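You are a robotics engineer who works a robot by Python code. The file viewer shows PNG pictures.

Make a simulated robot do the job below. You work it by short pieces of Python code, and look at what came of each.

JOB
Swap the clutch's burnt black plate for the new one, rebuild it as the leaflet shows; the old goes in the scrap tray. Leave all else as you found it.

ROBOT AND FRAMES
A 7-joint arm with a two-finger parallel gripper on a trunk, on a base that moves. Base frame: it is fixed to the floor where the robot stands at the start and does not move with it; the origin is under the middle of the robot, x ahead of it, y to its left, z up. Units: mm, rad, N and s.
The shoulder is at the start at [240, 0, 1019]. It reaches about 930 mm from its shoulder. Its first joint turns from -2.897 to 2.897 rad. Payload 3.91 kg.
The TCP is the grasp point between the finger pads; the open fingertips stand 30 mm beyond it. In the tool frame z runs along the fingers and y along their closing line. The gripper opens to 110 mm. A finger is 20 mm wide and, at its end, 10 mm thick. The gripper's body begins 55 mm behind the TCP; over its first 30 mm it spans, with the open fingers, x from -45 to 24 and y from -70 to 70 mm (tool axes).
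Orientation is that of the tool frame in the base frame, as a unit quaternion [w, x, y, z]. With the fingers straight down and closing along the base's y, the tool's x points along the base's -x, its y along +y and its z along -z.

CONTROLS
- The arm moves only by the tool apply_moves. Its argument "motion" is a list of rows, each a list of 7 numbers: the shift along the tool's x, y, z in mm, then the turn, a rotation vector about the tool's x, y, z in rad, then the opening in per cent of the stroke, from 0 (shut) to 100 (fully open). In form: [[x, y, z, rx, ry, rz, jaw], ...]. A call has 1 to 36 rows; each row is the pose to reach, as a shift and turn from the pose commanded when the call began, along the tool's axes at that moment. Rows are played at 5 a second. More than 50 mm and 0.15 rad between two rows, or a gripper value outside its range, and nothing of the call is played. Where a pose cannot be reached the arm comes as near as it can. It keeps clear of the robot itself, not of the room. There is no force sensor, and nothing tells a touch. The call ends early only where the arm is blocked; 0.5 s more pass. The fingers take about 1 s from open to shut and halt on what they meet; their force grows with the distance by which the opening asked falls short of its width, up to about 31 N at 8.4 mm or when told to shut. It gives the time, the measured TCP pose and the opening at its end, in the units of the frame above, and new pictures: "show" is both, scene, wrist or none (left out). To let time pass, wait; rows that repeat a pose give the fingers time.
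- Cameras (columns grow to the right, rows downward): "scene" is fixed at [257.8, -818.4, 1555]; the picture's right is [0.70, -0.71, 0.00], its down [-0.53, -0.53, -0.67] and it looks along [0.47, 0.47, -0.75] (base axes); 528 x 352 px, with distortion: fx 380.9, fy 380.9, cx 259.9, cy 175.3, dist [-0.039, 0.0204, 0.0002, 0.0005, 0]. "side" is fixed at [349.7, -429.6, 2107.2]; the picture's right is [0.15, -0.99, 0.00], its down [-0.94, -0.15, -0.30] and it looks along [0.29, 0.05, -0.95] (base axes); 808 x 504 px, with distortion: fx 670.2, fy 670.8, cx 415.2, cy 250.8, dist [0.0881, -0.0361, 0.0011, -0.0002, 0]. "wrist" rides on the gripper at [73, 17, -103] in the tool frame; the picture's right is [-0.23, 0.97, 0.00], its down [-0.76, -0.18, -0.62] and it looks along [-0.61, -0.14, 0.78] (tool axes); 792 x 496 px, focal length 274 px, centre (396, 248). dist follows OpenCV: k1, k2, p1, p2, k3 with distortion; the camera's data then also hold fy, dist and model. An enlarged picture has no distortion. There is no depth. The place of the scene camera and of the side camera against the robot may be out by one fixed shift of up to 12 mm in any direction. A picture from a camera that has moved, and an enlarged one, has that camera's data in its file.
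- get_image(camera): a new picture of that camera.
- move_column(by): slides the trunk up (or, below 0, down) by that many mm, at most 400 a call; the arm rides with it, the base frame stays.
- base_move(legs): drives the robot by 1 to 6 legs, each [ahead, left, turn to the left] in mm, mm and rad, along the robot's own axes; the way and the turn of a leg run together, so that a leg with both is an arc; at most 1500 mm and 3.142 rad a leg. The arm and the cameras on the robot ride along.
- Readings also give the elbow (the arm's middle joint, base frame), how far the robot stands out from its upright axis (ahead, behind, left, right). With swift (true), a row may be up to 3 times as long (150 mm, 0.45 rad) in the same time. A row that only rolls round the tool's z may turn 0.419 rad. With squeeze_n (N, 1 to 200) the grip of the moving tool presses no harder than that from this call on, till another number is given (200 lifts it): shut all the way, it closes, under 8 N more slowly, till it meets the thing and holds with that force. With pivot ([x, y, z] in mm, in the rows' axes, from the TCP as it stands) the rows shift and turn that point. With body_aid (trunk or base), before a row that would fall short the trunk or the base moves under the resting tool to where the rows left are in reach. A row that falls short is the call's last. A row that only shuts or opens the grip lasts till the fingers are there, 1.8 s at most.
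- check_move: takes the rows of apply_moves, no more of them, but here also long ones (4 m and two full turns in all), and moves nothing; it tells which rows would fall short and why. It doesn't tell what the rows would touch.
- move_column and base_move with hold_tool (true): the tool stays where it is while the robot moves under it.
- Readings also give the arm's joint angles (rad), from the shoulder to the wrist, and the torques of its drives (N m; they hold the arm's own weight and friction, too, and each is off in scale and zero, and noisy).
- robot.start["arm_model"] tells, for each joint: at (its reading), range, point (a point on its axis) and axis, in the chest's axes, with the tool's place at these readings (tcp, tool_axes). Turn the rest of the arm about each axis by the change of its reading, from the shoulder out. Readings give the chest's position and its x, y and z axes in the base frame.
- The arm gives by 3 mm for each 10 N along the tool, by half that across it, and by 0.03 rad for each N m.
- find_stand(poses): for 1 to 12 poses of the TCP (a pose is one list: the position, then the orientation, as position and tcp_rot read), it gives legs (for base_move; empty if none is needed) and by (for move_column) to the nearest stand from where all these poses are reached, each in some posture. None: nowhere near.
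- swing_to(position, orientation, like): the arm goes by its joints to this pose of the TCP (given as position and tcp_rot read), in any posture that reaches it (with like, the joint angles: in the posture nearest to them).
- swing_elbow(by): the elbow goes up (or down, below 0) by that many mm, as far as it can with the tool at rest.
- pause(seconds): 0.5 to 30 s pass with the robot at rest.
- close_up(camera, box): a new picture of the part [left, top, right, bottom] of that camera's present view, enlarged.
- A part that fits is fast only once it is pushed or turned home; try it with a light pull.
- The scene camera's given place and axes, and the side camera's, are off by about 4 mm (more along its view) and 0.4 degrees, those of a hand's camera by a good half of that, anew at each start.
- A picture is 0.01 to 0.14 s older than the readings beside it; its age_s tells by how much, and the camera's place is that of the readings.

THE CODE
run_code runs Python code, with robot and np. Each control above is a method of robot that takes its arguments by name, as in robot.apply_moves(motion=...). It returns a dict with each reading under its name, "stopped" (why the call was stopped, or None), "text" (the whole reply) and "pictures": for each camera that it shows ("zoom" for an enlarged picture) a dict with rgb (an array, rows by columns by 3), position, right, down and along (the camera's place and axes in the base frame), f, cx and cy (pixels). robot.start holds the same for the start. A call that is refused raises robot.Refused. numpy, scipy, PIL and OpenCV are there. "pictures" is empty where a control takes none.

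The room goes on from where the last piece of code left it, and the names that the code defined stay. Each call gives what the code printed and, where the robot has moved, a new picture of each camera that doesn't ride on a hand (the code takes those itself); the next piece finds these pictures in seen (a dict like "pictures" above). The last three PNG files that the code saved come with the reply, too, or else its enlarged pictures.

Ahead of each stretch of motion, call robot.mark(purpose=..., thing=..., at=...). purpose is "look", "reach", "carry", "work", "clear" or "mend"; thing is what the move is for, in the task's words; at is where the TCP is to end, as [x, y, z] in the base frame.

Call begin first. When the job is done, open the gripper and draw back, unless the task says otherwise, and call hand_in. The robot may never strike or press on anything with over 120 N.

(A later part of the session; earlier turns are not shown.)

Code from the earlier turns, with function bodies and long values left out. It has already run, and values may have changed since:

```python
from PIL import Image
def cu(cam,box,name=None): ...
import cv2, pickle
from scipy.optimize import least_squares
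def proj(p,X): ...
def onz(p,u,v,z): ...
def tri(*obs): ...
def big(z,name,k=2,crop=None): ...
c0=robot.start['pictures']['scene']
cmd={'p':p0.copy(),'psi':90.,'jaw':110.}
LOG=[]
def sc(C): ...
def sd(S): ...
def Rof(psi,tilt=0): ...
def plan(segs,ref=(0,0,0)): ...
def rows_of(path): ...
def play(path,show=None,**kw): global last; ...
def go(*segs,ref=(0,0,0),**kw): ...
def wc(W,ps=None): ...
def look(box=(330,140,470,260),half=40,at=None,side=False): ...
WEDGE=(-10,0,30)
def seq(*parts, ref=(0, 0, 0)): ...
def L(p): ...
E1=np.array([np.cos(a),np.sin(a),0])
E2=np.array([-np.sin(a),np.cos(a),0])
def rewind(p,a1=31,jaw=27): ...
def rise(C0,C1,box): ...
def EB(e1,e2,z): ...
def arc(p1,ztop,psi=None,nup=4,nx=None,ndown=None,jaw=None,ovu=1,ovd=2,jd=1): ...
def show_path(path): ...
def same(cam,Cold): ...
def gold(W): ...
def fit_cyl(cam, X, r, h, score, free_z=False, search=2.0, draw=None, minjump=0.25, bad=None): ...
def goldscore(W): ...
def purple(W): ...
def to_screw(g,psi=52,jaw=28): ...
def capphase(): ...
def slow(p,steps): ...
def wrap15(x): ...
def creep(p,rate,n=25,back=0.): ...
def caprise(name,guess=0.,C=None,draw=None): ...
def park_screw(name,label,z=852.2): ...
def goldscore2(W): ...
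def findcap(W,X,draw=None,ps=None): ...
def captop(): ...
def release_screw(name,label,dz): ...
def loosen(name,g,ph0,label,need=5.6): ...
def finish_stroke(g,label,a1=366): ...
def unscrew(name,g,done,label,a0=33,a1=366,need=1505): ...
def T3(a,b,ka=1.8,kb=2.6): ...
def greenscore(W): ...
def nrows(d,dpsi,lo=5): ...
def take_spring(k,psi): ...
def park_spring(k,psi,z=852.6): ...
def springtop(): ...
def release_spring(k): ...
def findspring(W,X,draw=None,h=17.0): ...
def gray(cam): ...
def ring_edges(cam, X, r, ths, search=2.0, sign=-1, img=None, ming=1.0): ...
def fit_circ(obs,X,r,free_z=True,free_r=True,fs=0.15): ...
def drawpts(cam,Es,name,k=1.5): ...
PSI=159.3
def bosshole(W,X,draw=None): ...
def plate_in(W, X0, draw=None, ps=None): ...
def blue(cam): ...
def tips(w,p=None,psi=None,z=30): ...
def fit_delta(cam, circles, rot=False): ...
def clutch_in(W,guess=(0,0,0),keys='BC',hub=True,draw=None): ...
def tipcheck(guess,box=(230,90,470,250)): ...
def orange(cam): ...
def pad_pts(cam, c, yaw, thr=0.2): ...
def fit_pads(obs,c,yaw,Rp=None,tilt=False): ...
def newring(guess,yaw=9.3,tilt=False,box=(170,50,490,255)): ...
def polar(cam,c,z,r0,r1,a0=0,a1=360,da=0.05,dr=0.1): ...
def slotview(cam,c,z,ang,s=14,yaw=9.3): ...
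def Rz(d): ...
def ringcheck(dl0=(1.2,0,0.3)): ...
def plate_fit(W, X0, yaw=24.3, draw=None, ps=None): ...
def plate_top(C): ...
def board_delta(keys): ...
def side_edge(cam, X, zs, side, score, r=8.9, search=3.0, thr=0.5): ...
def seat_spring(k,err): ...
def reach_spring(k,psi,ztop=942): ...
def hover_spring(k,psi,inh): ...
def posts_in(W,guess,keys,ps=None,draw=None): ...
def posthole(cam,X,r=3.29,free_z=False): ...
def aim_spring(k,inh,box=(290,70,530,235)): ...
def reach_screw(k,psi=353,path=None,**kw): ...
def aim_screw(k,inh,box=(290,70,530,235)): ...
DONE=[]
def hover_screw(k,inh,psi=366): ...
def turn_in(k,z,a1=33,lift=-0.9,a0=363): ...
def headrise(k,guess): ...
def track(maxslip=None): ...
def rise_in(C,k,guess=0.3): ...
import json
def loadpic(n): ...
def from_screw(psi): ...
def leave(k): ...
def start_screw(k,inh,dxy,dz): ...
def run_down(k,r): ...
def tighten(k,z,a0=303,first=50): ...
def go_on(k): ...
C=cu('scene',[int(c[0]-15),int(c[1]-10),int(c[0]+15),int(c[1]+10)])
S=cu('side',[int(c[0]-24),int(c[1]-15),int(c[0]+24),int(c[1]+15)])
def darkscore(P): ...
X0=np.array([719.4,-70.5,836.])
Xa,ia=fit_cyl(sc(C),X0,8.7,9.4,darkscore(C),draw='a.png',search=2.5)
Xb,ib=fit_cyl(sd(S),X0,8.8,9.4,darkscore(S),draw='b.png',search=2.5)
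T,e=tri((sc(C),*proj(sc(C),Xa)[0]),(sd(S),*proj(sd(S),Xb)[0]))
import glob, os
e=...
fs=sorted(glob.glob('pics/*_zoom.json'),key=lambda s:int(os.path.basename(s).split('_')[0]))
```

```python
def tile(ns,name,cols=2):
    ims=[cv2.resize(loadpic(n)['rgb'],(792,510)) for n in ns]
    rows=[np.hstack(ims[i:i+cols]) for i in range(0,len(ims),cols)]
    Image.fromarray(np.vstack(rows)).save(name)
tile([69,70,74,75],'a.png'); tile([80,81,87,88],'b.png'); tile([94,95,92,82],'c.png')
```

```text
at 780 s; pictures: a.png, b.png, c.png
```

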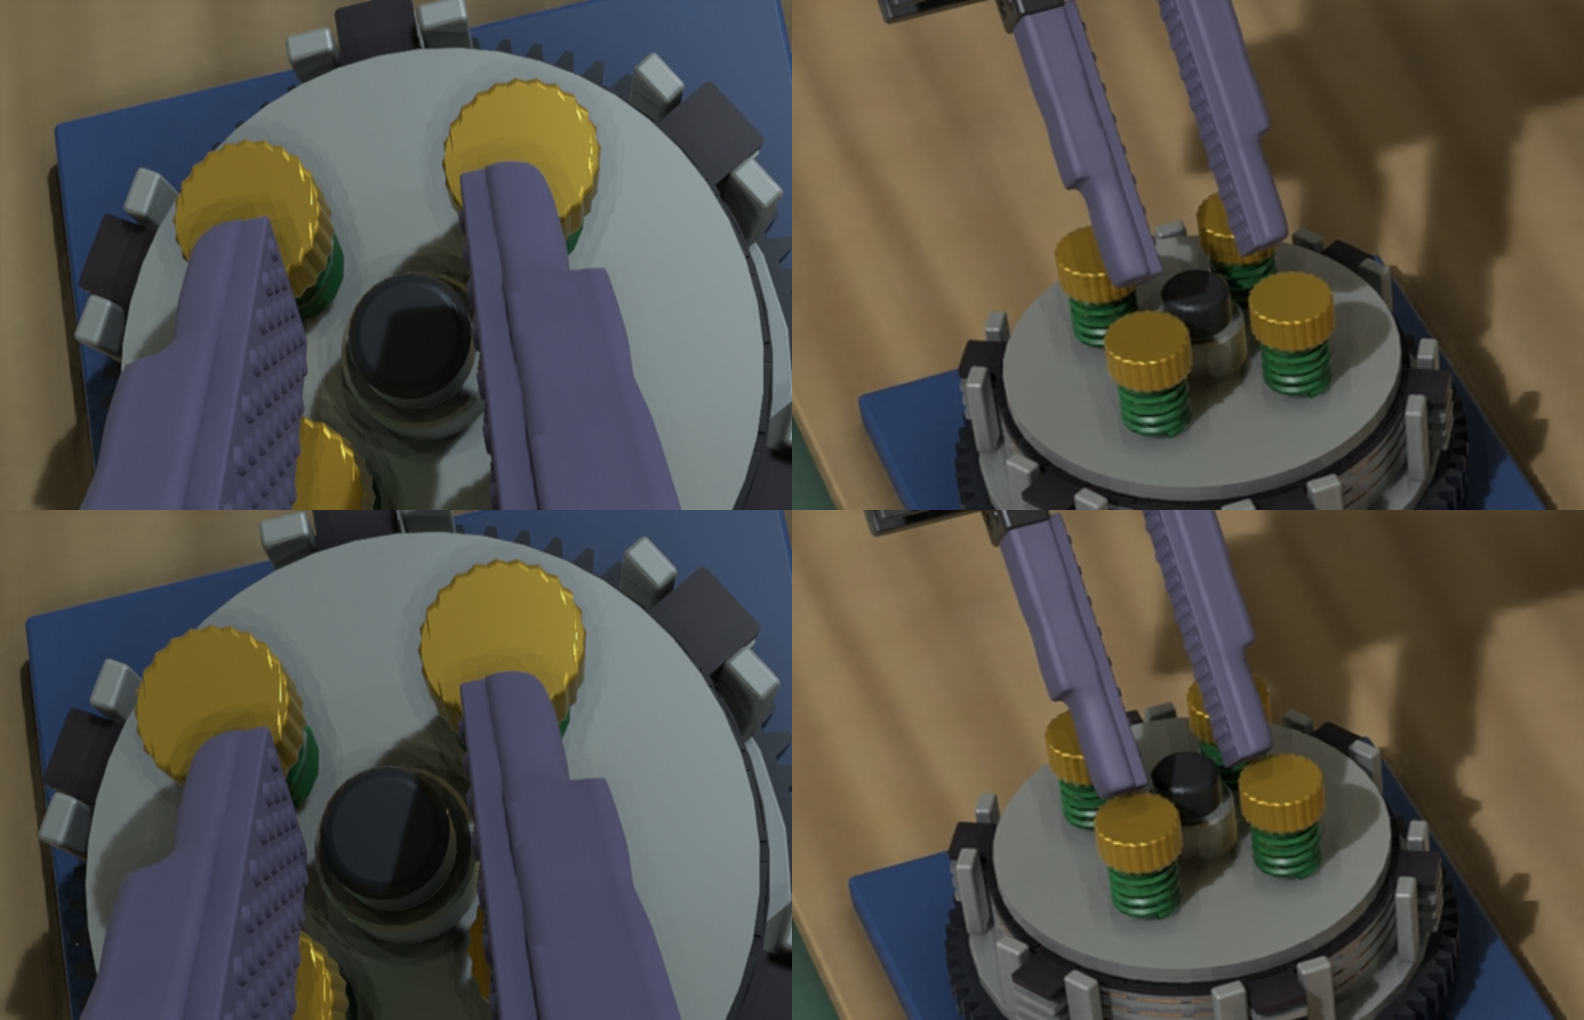

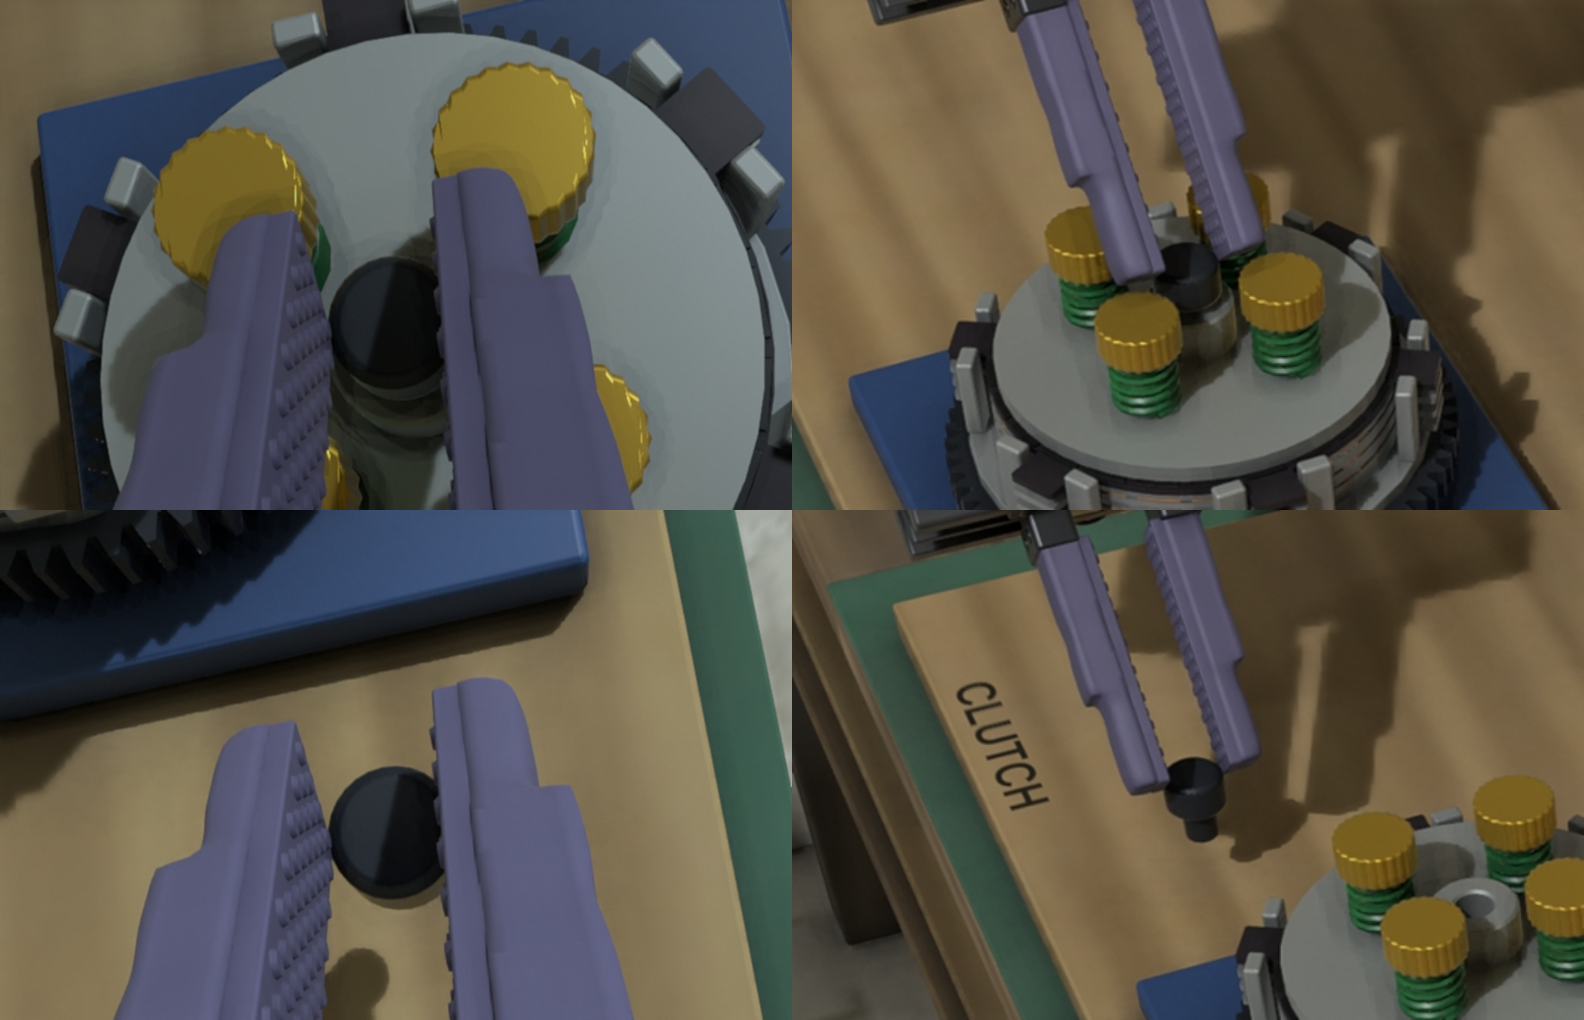

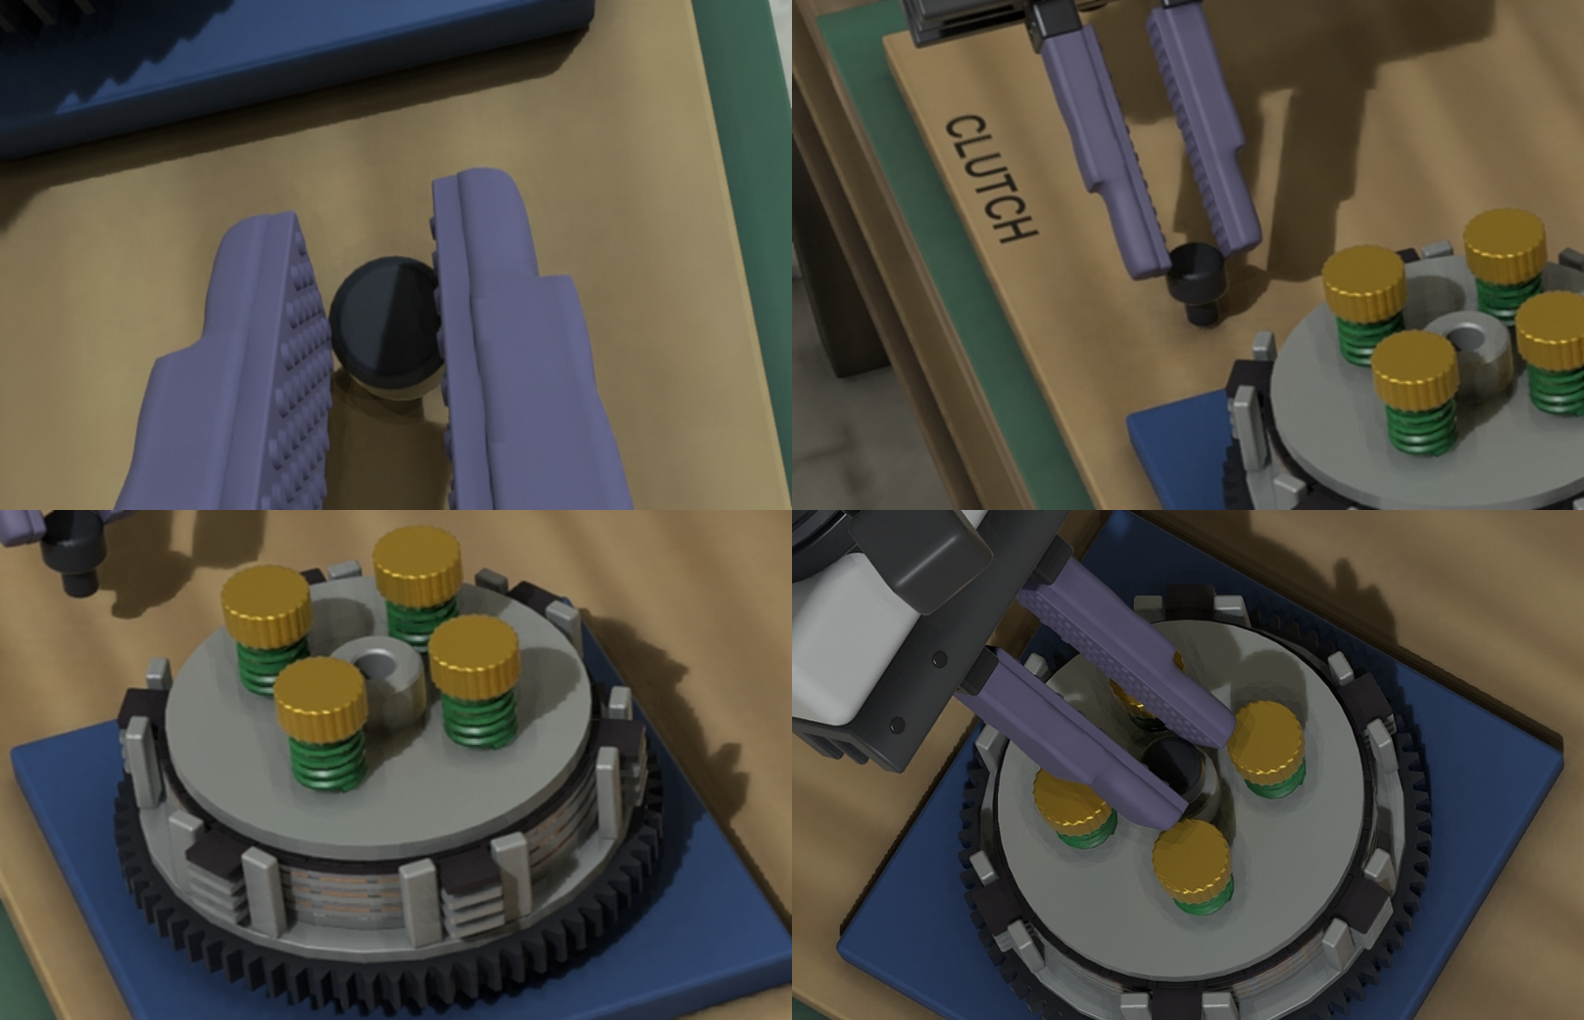

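```python
def dark2(P):
    im=cv2.GaussianBlur(P['rgb'].astype(np.float32),(0,0),0.8); v=im.mean(2)
    return np.clip((75-v)/35,0,1).astype(np.float32)
for nc,ns,guess,tcp in [(95,96,[719.5,-70.6,837],[724.19,-56.65,863.4]),(88,89,[719.5,-70.6,857.5],[724.19,-56.65,883.9]),(81,82,[716,-202.8,902],[722.07,-189.49,927.9]),(75,76,[716,-202.8,898.3],[721.04,-189.1,924.2])]:
    Cc=loadpic(nc); Ss=loadpic(ns)
    try:
        Xa,ia=fit_cyl(sc(Cc),guess,8.5,9.4,dark2(Cc),bad=purple(Cc),search=2.5,draw='a.png' if nc==95 else None)
        Xb,ib=fit_cyl(sd(Ss),guess,8.6,9.4,dark2(Ss),bad=purple(Ss),search=2.5,draw='b.png' if nc==95 else None)
        T,e=tri((sc(Cc),*proj(sc(Cc),Xa)[0]),(sd(Ss),*proj(sd(Ss),Xb)[0])); print(nc,T,e,ia,ib,'tcp-top',np.array(tcp)-T)
    except Exception as ex: print(nc,ex)
# finger outline at the seat
R45=Rof(159.3,45)
Cc=loadpic(81); cam=sc(Cc); im=Cc['rgb'].copy(); p=np.array([722.07,-189.49,927.9])-[1.0,0.2,0.0]
for s in (1,-1):
    for y in (8.1,18.1):
        P=np.array([[-10,s*y,10],[-10,s*y,30],[10,s*y,30],[10,s*y,10]],float)@R45.T+p
        cv2.polylines(im,[np.round(proj(cam,P)).astype(np.int32)],False,(255,0,0),1)
Image.fromarray(im[100:400,200:600]).resize((1400,1050),Image.LANCZOS).save('c.png')
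```

```text
95 [718.43 -71.32 837.49] [0.52, 0.52] {'n': 31, 'near': 0.02, 'far': 0.08, 'rms': 0.11, 'phase': 5.5} {'n': 31, 'near': 0.01, 'far': None, 'rms': 0.17, 'phase': 0.1} tcp-top [ 5.76 14.67 25.91]
88 [718.16 -71.07 857.81] [0.36, 0.36] {'n': 58, 'near': 0.27, 'far': 0.12, 'rms': 0.17, 'phase': -7.2} {'n': 38, 'near': 0.1, 'far': 0.71, 'rms': 0.23, 'phase': 0.5} tcp-top [ 6.03 14.42 26.09]
81 [ 716.18 -203.55  902.38] [0.27, 0.27] {'n': 31, 'near': -0.38, 'far': -0.02, 'rms': 0.26, 'phase': 6.5} {'n': 14, 'near': 0.01, 'far': None, 'rms': 0.03, 'phase': -5.8} tcp-top [ 5.89 14.06 25.52]
75 [ 716.11 -203.15  899.19] [0.15, 0.15] {'n': 46, 'near': 0.52, 'far': 0.1, 'rms': 0.16, 'phase': 6.9} {'n': 12, 'near': 0.02, 'far': None, 'rms': 0.03, 'phase': 6.1} tcp-top [ 4.93 14.05 25.01]
at 780 s; pictures: a.png, b.png, c.png
```

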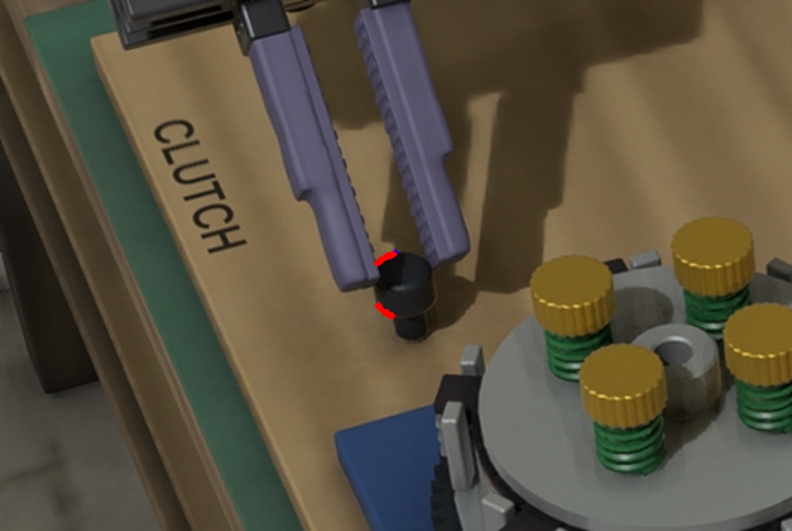

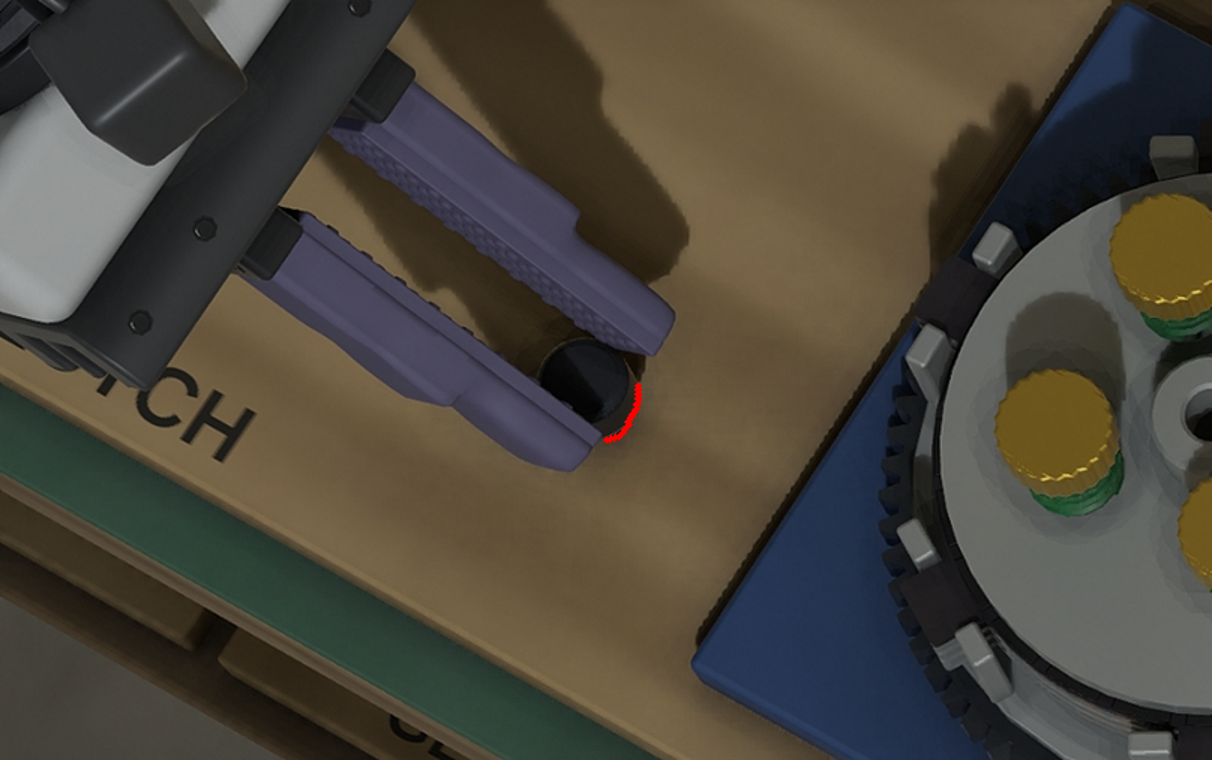

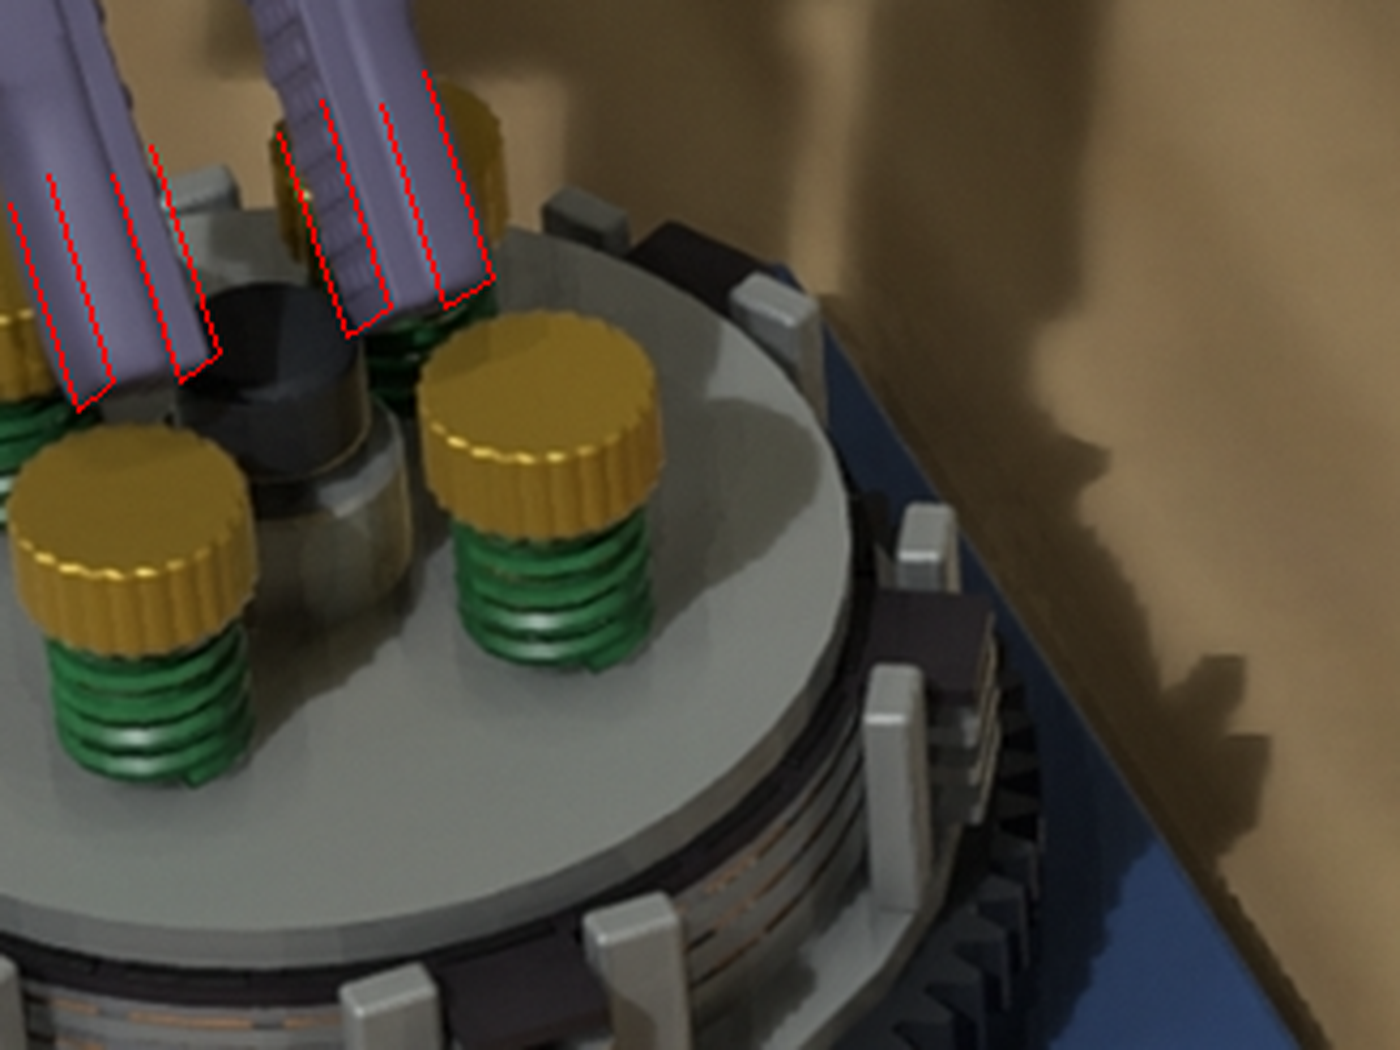

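```python
DONE.append('D')
PLUG=np.array([719.6,-70.7,835.5])
gq=PLUG+[6.0,13.6,25.3]
R45=Rof(PSI,45); wq=gq+R45@np.array(WEDGE,float)
w0=cmd['p']+Rof(cmd['psi'],0)@np.array(WEDGE,float)
segs=[dict(p=np.r_[w0[:2],921],n=4),dict(p=np.r_[wq[:2],921],psi=PSI,tilt=45,n=15,ov=1),dict(p=wq+[0,0,11],n=7,ov=5)]
path=seq(28,segs,ref=WEDGE)
for e in path: print(np.round(e[0]+Rof(e[1],e[3])@np.array(WEDGE,float)),round(e[1]),round(e[3]))
t=robot.check_move(motion=rows_of(path))['text']; print(t)
```

```text
[ 715. -176.  895.] 93 0
[ 715. -176.  899.] 93 0
[ 715. -176.  908.] 93 0
[ 715. -176.  917.] 93 0
[ 715. -175.  921.] 94 1
[ 715. -171.  921.] 96 2
[ 716. -165.  921.] 100 5
[ 716. -158.  921.] 105 8
[ 717. -149.  921.] 110 12
[ 717. -139.  921.] 116 16
[ 718. -129.  921.] 123 20
[ 718. -118.  921.] 129 25
[ 719. -108.  921.] 136 29
[719. -98. 921.] 142 33
[720. -89. 917.] 148 37
[720. -81. 906.] 152 40
[720. -75. 891.] 156 43
[721. -72. 874.] 158 44
[721. -70. 859.] 159 45
[721. -70. 848.] 159 45
[721. -70. 844.] 159 45
every row is in reach
at 780 s; pictures: scene, side
```

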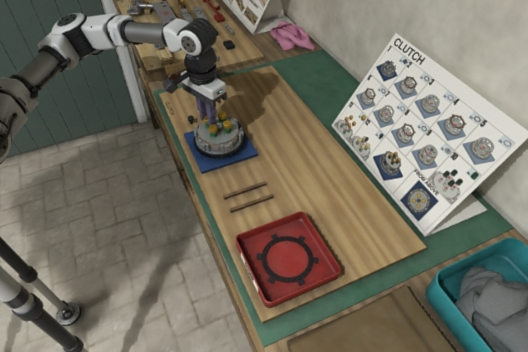

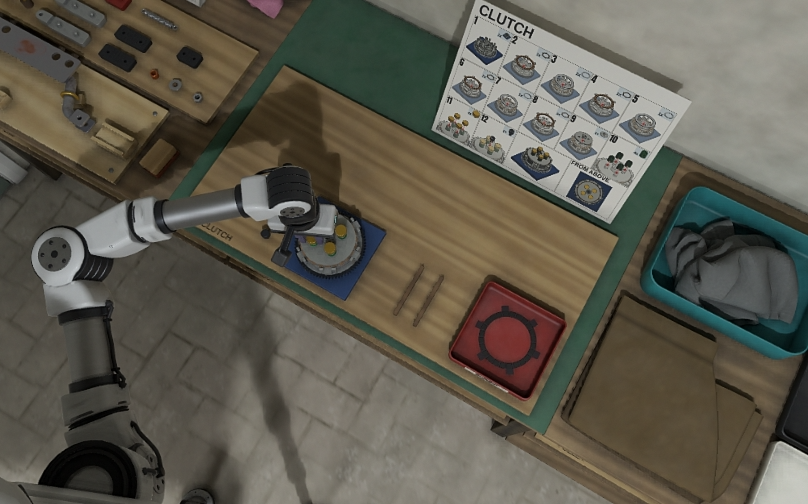

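```python
leave('D')
robot.mark(purpose='reach',thing='centre plug',at=L(gq))
play(plan(segs,WEDGE))
W,C,S=look(box=(310,130,490,245),half=22,at=PLUG+[0,0,5],side=True)
Xw,iw=fit_cyl(wc(W),PLUG+[1,0.3,0.5],8.7,9.4,darkscore(W),bad=purple(W),search=3,draw='a.png'); print(Xw,iw,'cmd-top',cmd['p']-Xw)
Cc=cu('scene',[195,112,240,142])
for k in 'ABCD':
    try: print(k,rise_in(Cc,k))
    except Exception as e: print(k,e)
```

```text
t 781.7 n 1 cmd [ 705.2 -177.   925. ] 93.0 0 meas-cmd [ 0.1 -0.3 -0.7] rot mrad [-2.   -0.05  3.63] w 28.3 tq [-0.94, 20.41, -10.18, -0.91, -0.05, 0.1, -0.01] 
t 786.0 n 20 cmd [725.6 -57.1 871.8] 159.3 45.0 meas-cmd [-0.9 -0.7 -1.6] rot mrad [-0.36  3.37  1.28] w 28.3 tq [-0.2, 21.41, -10.73, 0.91, -0.9, -0.16, 0.05] 
[720.25 -71.04 836.  ] {'n': 75, 'near': -0.57, 'far': -0.02, 'rms': 0.05, 'phase': 0.1} cmd-top [ 5.35 13.94 35.8 ]
A (np.float64(0.18), np.float64(0.32), 82, -0.19, -0.2)
B (np.float64(-0.01), np.float64(0.06), 103, -0.32, -0.24)
C (np.float64(0.39), np.float64(0.09), 104, -0.26, -0.45)
D (np.float64(-0.1), np.float64(0.23), 97, -0.47, -0.13)
at 786 s; pictures: scene, side, b.png, c.png, a.png
```

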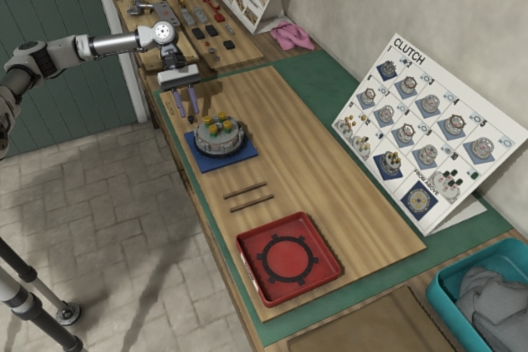

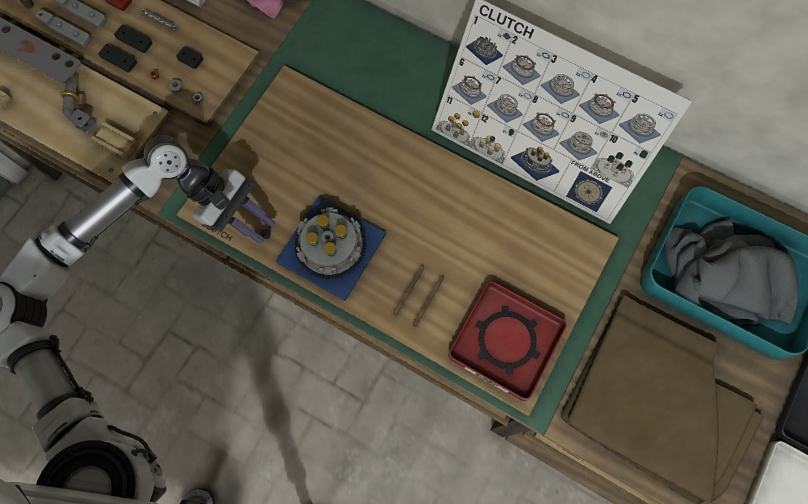

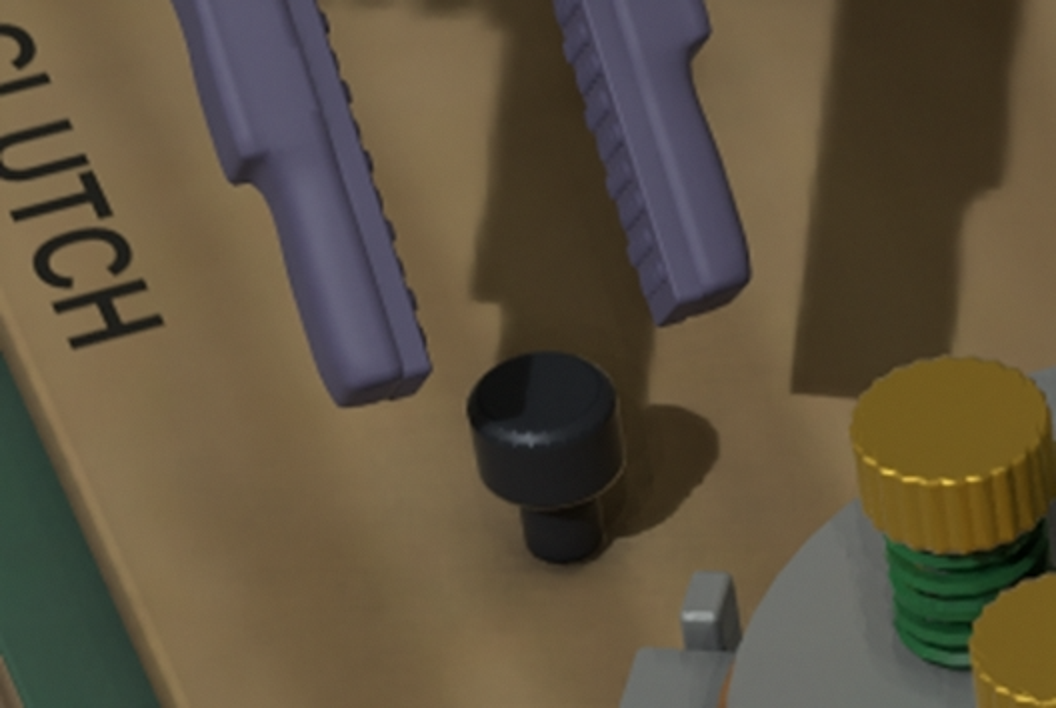

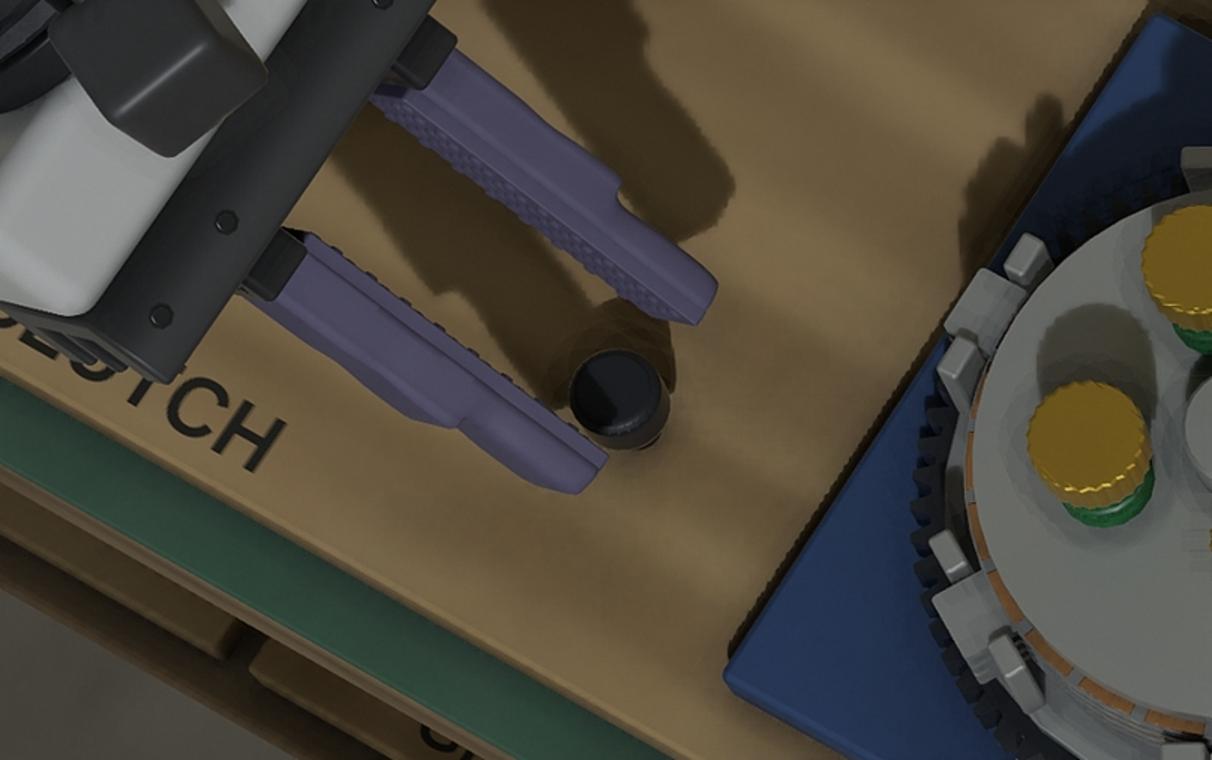

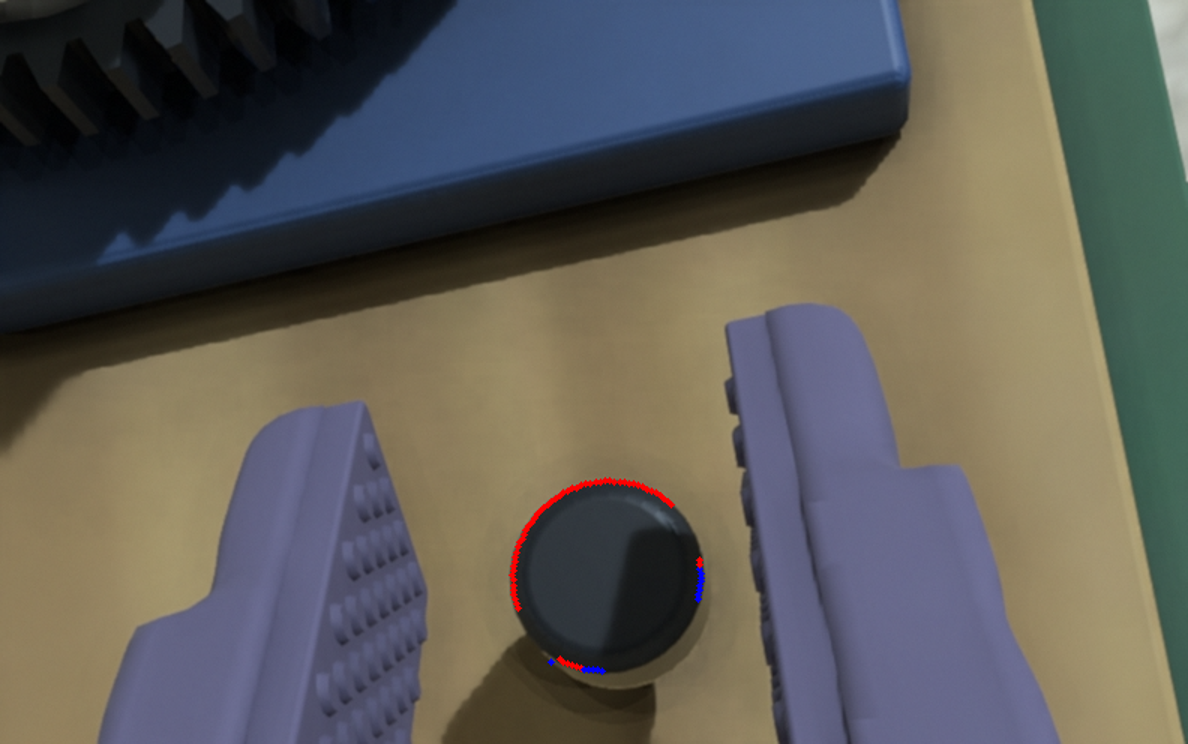

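```python
def plugtop(W,X,r=8.8,draw=None,ps=None):
    # outline of the plug's top edge seen from nearly above
    cam=wc(W,ps) if ps is not None else wc(W); im=cv2.GaussianBlur(W['rgb'].astype(np.float32),(0,0),0.8)
    scv=darkscore(W); bad=purple(W); X=np.array(X,float)
    th=np.radians(np.arange(0,360,4.)); u=np.stack([np.cos(th),np.sin(th),0*th],1)
    for it in range(3):
        rr=np.arange(-2.5,2.5,0.05); P=X+u[:,None,:]*(r+rr)[None,:,None]
        uv=proj(cam,P.reshape(-1,3)).reshape(len(th),-1,2).astype(np.float32)
        Sx=cv2.remap(scv,uv[...,0],uv[...,1],cv2.INTER_LINEAR); B=cv2.remap(bad,uv[...,0],uv[...,1],cv2.INTER_LINEAR)
        g=cv2.GaussianBlur(-np.gradient(Sx,axis=1),(0,0),sigmaX=2,sigmaY=0.01); j=g.argmax(1); i=np.arange(len(th))
        ok=(Sx[i,np.clip(j-8,0,99)]-Sx[i,np.clip(j+8,0,99)]>0.4)&(B[i,np.clip(j+10,0,99)]<0.5)
        E=uv[i,j][ok]; Q=np.array([onz(cam,*e,X[2]) for e in E])
        s=least_squares(lambda x:np.linalg.norm(Q[:,:2]-x[:2],axis=1)-x[2],np.r_[X[:2],r],loss='cauchy',f_scale=0.1); X[:2]=s.x[:2]
    if draw: drawpts(cam,[E],draw)
    return X,round(s.x[2],2),int(ok.sum()),round(float(np.median(np.abs(s.fun))),3)
Xn=plugtop(W,PLUG+[0.7,-0.3,-1.0],draw='a.png'); print(Xn, cmd['p']-Xn[0])
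im=C['rgb'].copy(); cam=sc(C); p=cmd['p']-[1.0,0.2,0.0]; h=last['gripper_width']/2
for s in (1,-1):
    for y in (h,h+10):
        P=np.array([[-10,s*y,10],[-10,s*y,30],[10,s*y,30],[10,s*y,10]],float)@R45.T+p
        cv2.polylines(im,[np.round(proj(cam,P)).astype(np.int32)],False,(255,0,0),1)
Image.fromarray(im).resize((im.shape[1]*3,im.shape[0]*3),Image.LANCZOS).save('b.png')
```

```text
(array([720.31, -71.19, 834.5 ]), np.float64(8.93), 90, 0.033) [ 5.29 14.09 37.3 ]
at 786 s; pictures: a.png, b.png
```

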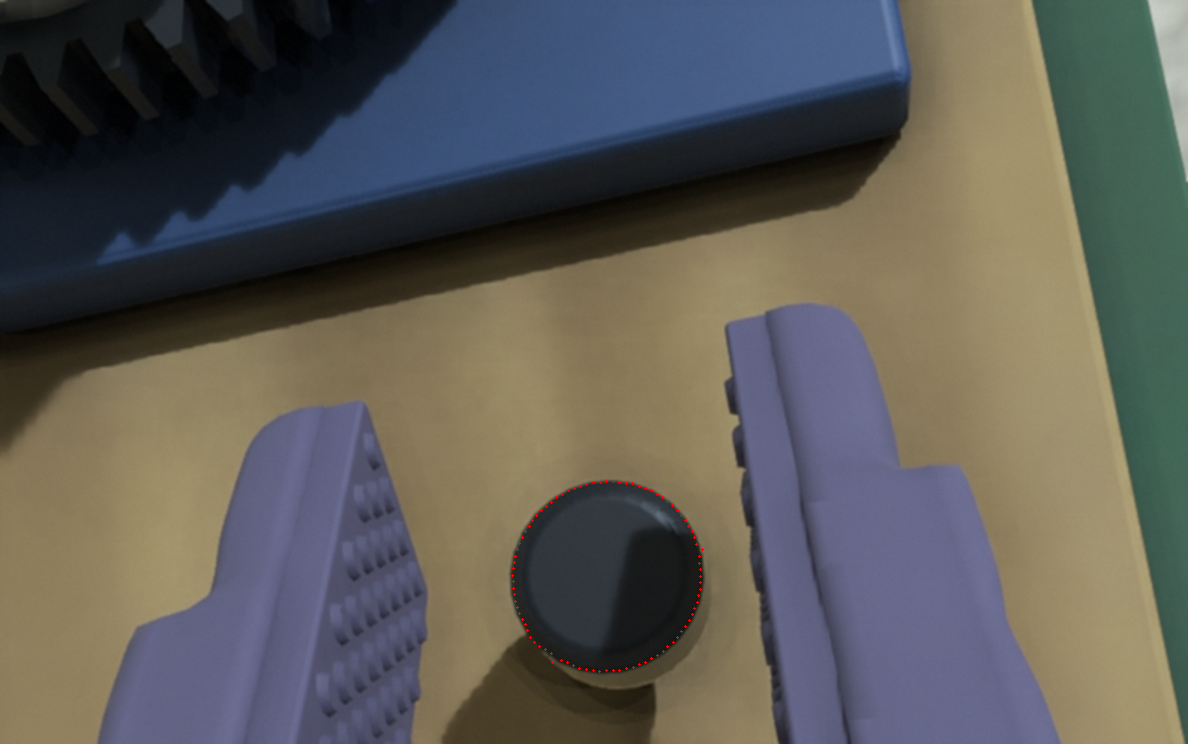

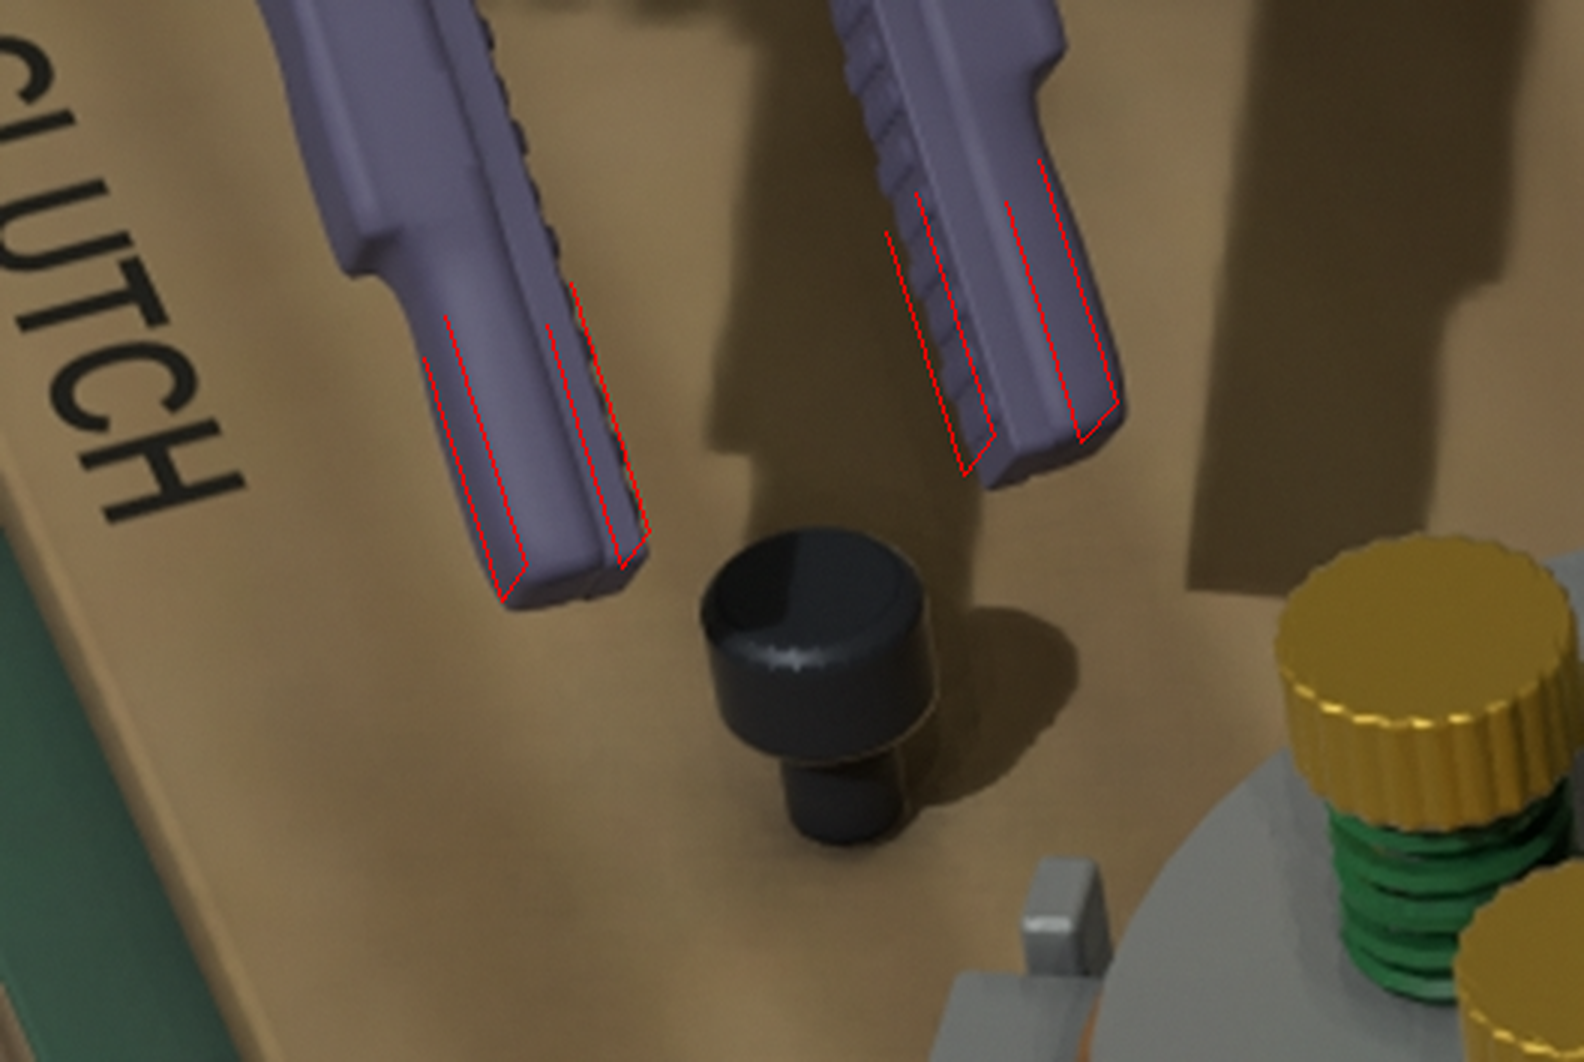

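```python
for n,tcp in [(94,[724.19,-56.65,863.4]),(87,[724.19,-56.65,883.9]),(80,[722.07,-189.49,927.9])]:
    Wo=loadpic(n); tcp=np.array(tcp)
    for key in ('f','cx','cy'): Wo[key]=float(Wo[key])
    try:
        Xo=plugtop(Wo,tcp-[5.3,14.0,26.8],ps=(tcp,R45),draw='a.png' if n==94 else None); d_=tcp-Xo[0]; print(n,Xo[1:],d_,'E1 %.2f E2 %.2f'%(d_[:2]@E1[:2],d_[:2]@E2[:2]))
    except Exception as e: print(n,repr(e))
d_=cmd['p']-Xn[0]; print('now E1 %.2f E2 %.2f'%(d_[:2]@E1[:2],d_[:2]@E2[:2]))
```

```text
94 (np.float64(8.85), 60, 0.05) [ 5.11 13.81 26.8 ] E1 -0.10 E2 14.73
87 (np.float64(8.85), 60, 0.003) [ 5.12 13.84 26.8 ] E1 -0.10 E2 14.76
80 (np.float64(7.65), 11, 0.052) [ 5.5  13.51 26.8 ] E1 0.37 E2 14.58
now E1 -0.04 E2 15.05
at 786 s; pictures: a.png
```

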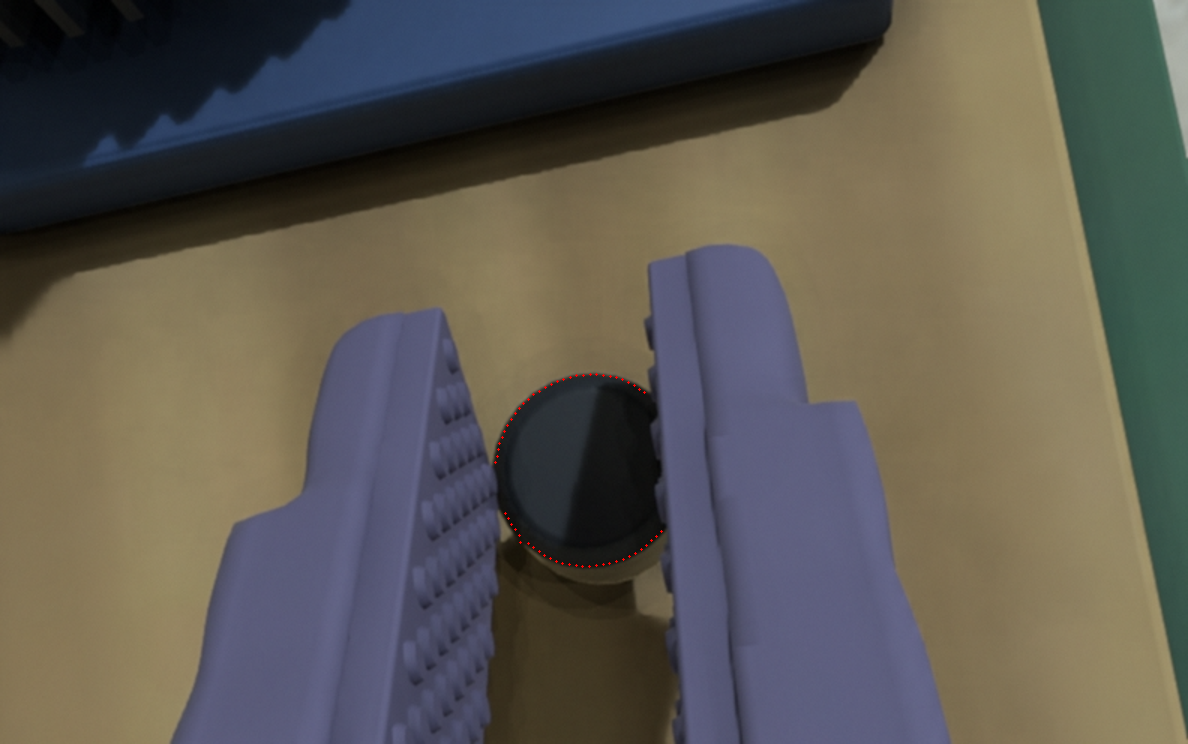

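```python
E1v=np.r_[E1[:2],0]; E2v=np.r_[E2[:2],0]
go(dict(p=cmd['p']-0.5*E2v+[0,0,-10.6],n=4))
def inhand(guess=26.3,draw='a.png'):
    W=cu('wrist',[310,130,490,245]); X=plugtop(W,cmd['p']-[5.1,13.7,guess],draw=draw)
    cam=wc(W); o=cam['position']; X2=o+(X[0]-o)*8.85/X[1]; d_=cmd['p']-X2
    print('   r',X[1:],'E1 %.2f E2 %.2f dz %.2f'%(d_@E1v,d_@E2v,d_[2])); return d_
d_=inhand()
c=proj(sc(c0),PLUG)[0]; C=cu('scene',[int(c[0]-15),int(c[1]-10),int(c[0]+15),int(c[1]+10)]); big(C,'b.png',1.5)
if 24.3<d_[2]<27.2 and abs(d_@E1v)<1.2 and 13<d_@E2v<15.4:
    play(seq(0)); d_=inhand(draw='c.png')
```

```text
t 787.1 n 4 cmd [725.42 -57.57 861.2 ] 159.3 45.0 meas-cmd [-1.02  1.47 -0.1 ] rot mrad [-0.36  3.37  1.28] w 28.3 tq [-0.96, 21.08, -10.58, 1.22, -0.91, -0.22, 0.04] 
   r (np.float64(8.9), 81, 0.053) E1 0.27 E2 14.46 dz 25.46
t 787.9 n 1 cmd [725.42 -57.57 861.2 ] 159.3 45.0 meas-cmd [-1.02  1.47 -0.2 ] rot mrad [-0.36  3.37  1.28] w 16.3 tq [-0.73, 21.4, -10.71, 1.19, -0.93, -0.13, -0.01] 
   r (np.float64(8.91), 59, 0.039) E1 0.10 E2 14.50 dz 25.29
at 788 s; pictures: scene, side, a.png, b.png, c.png
```

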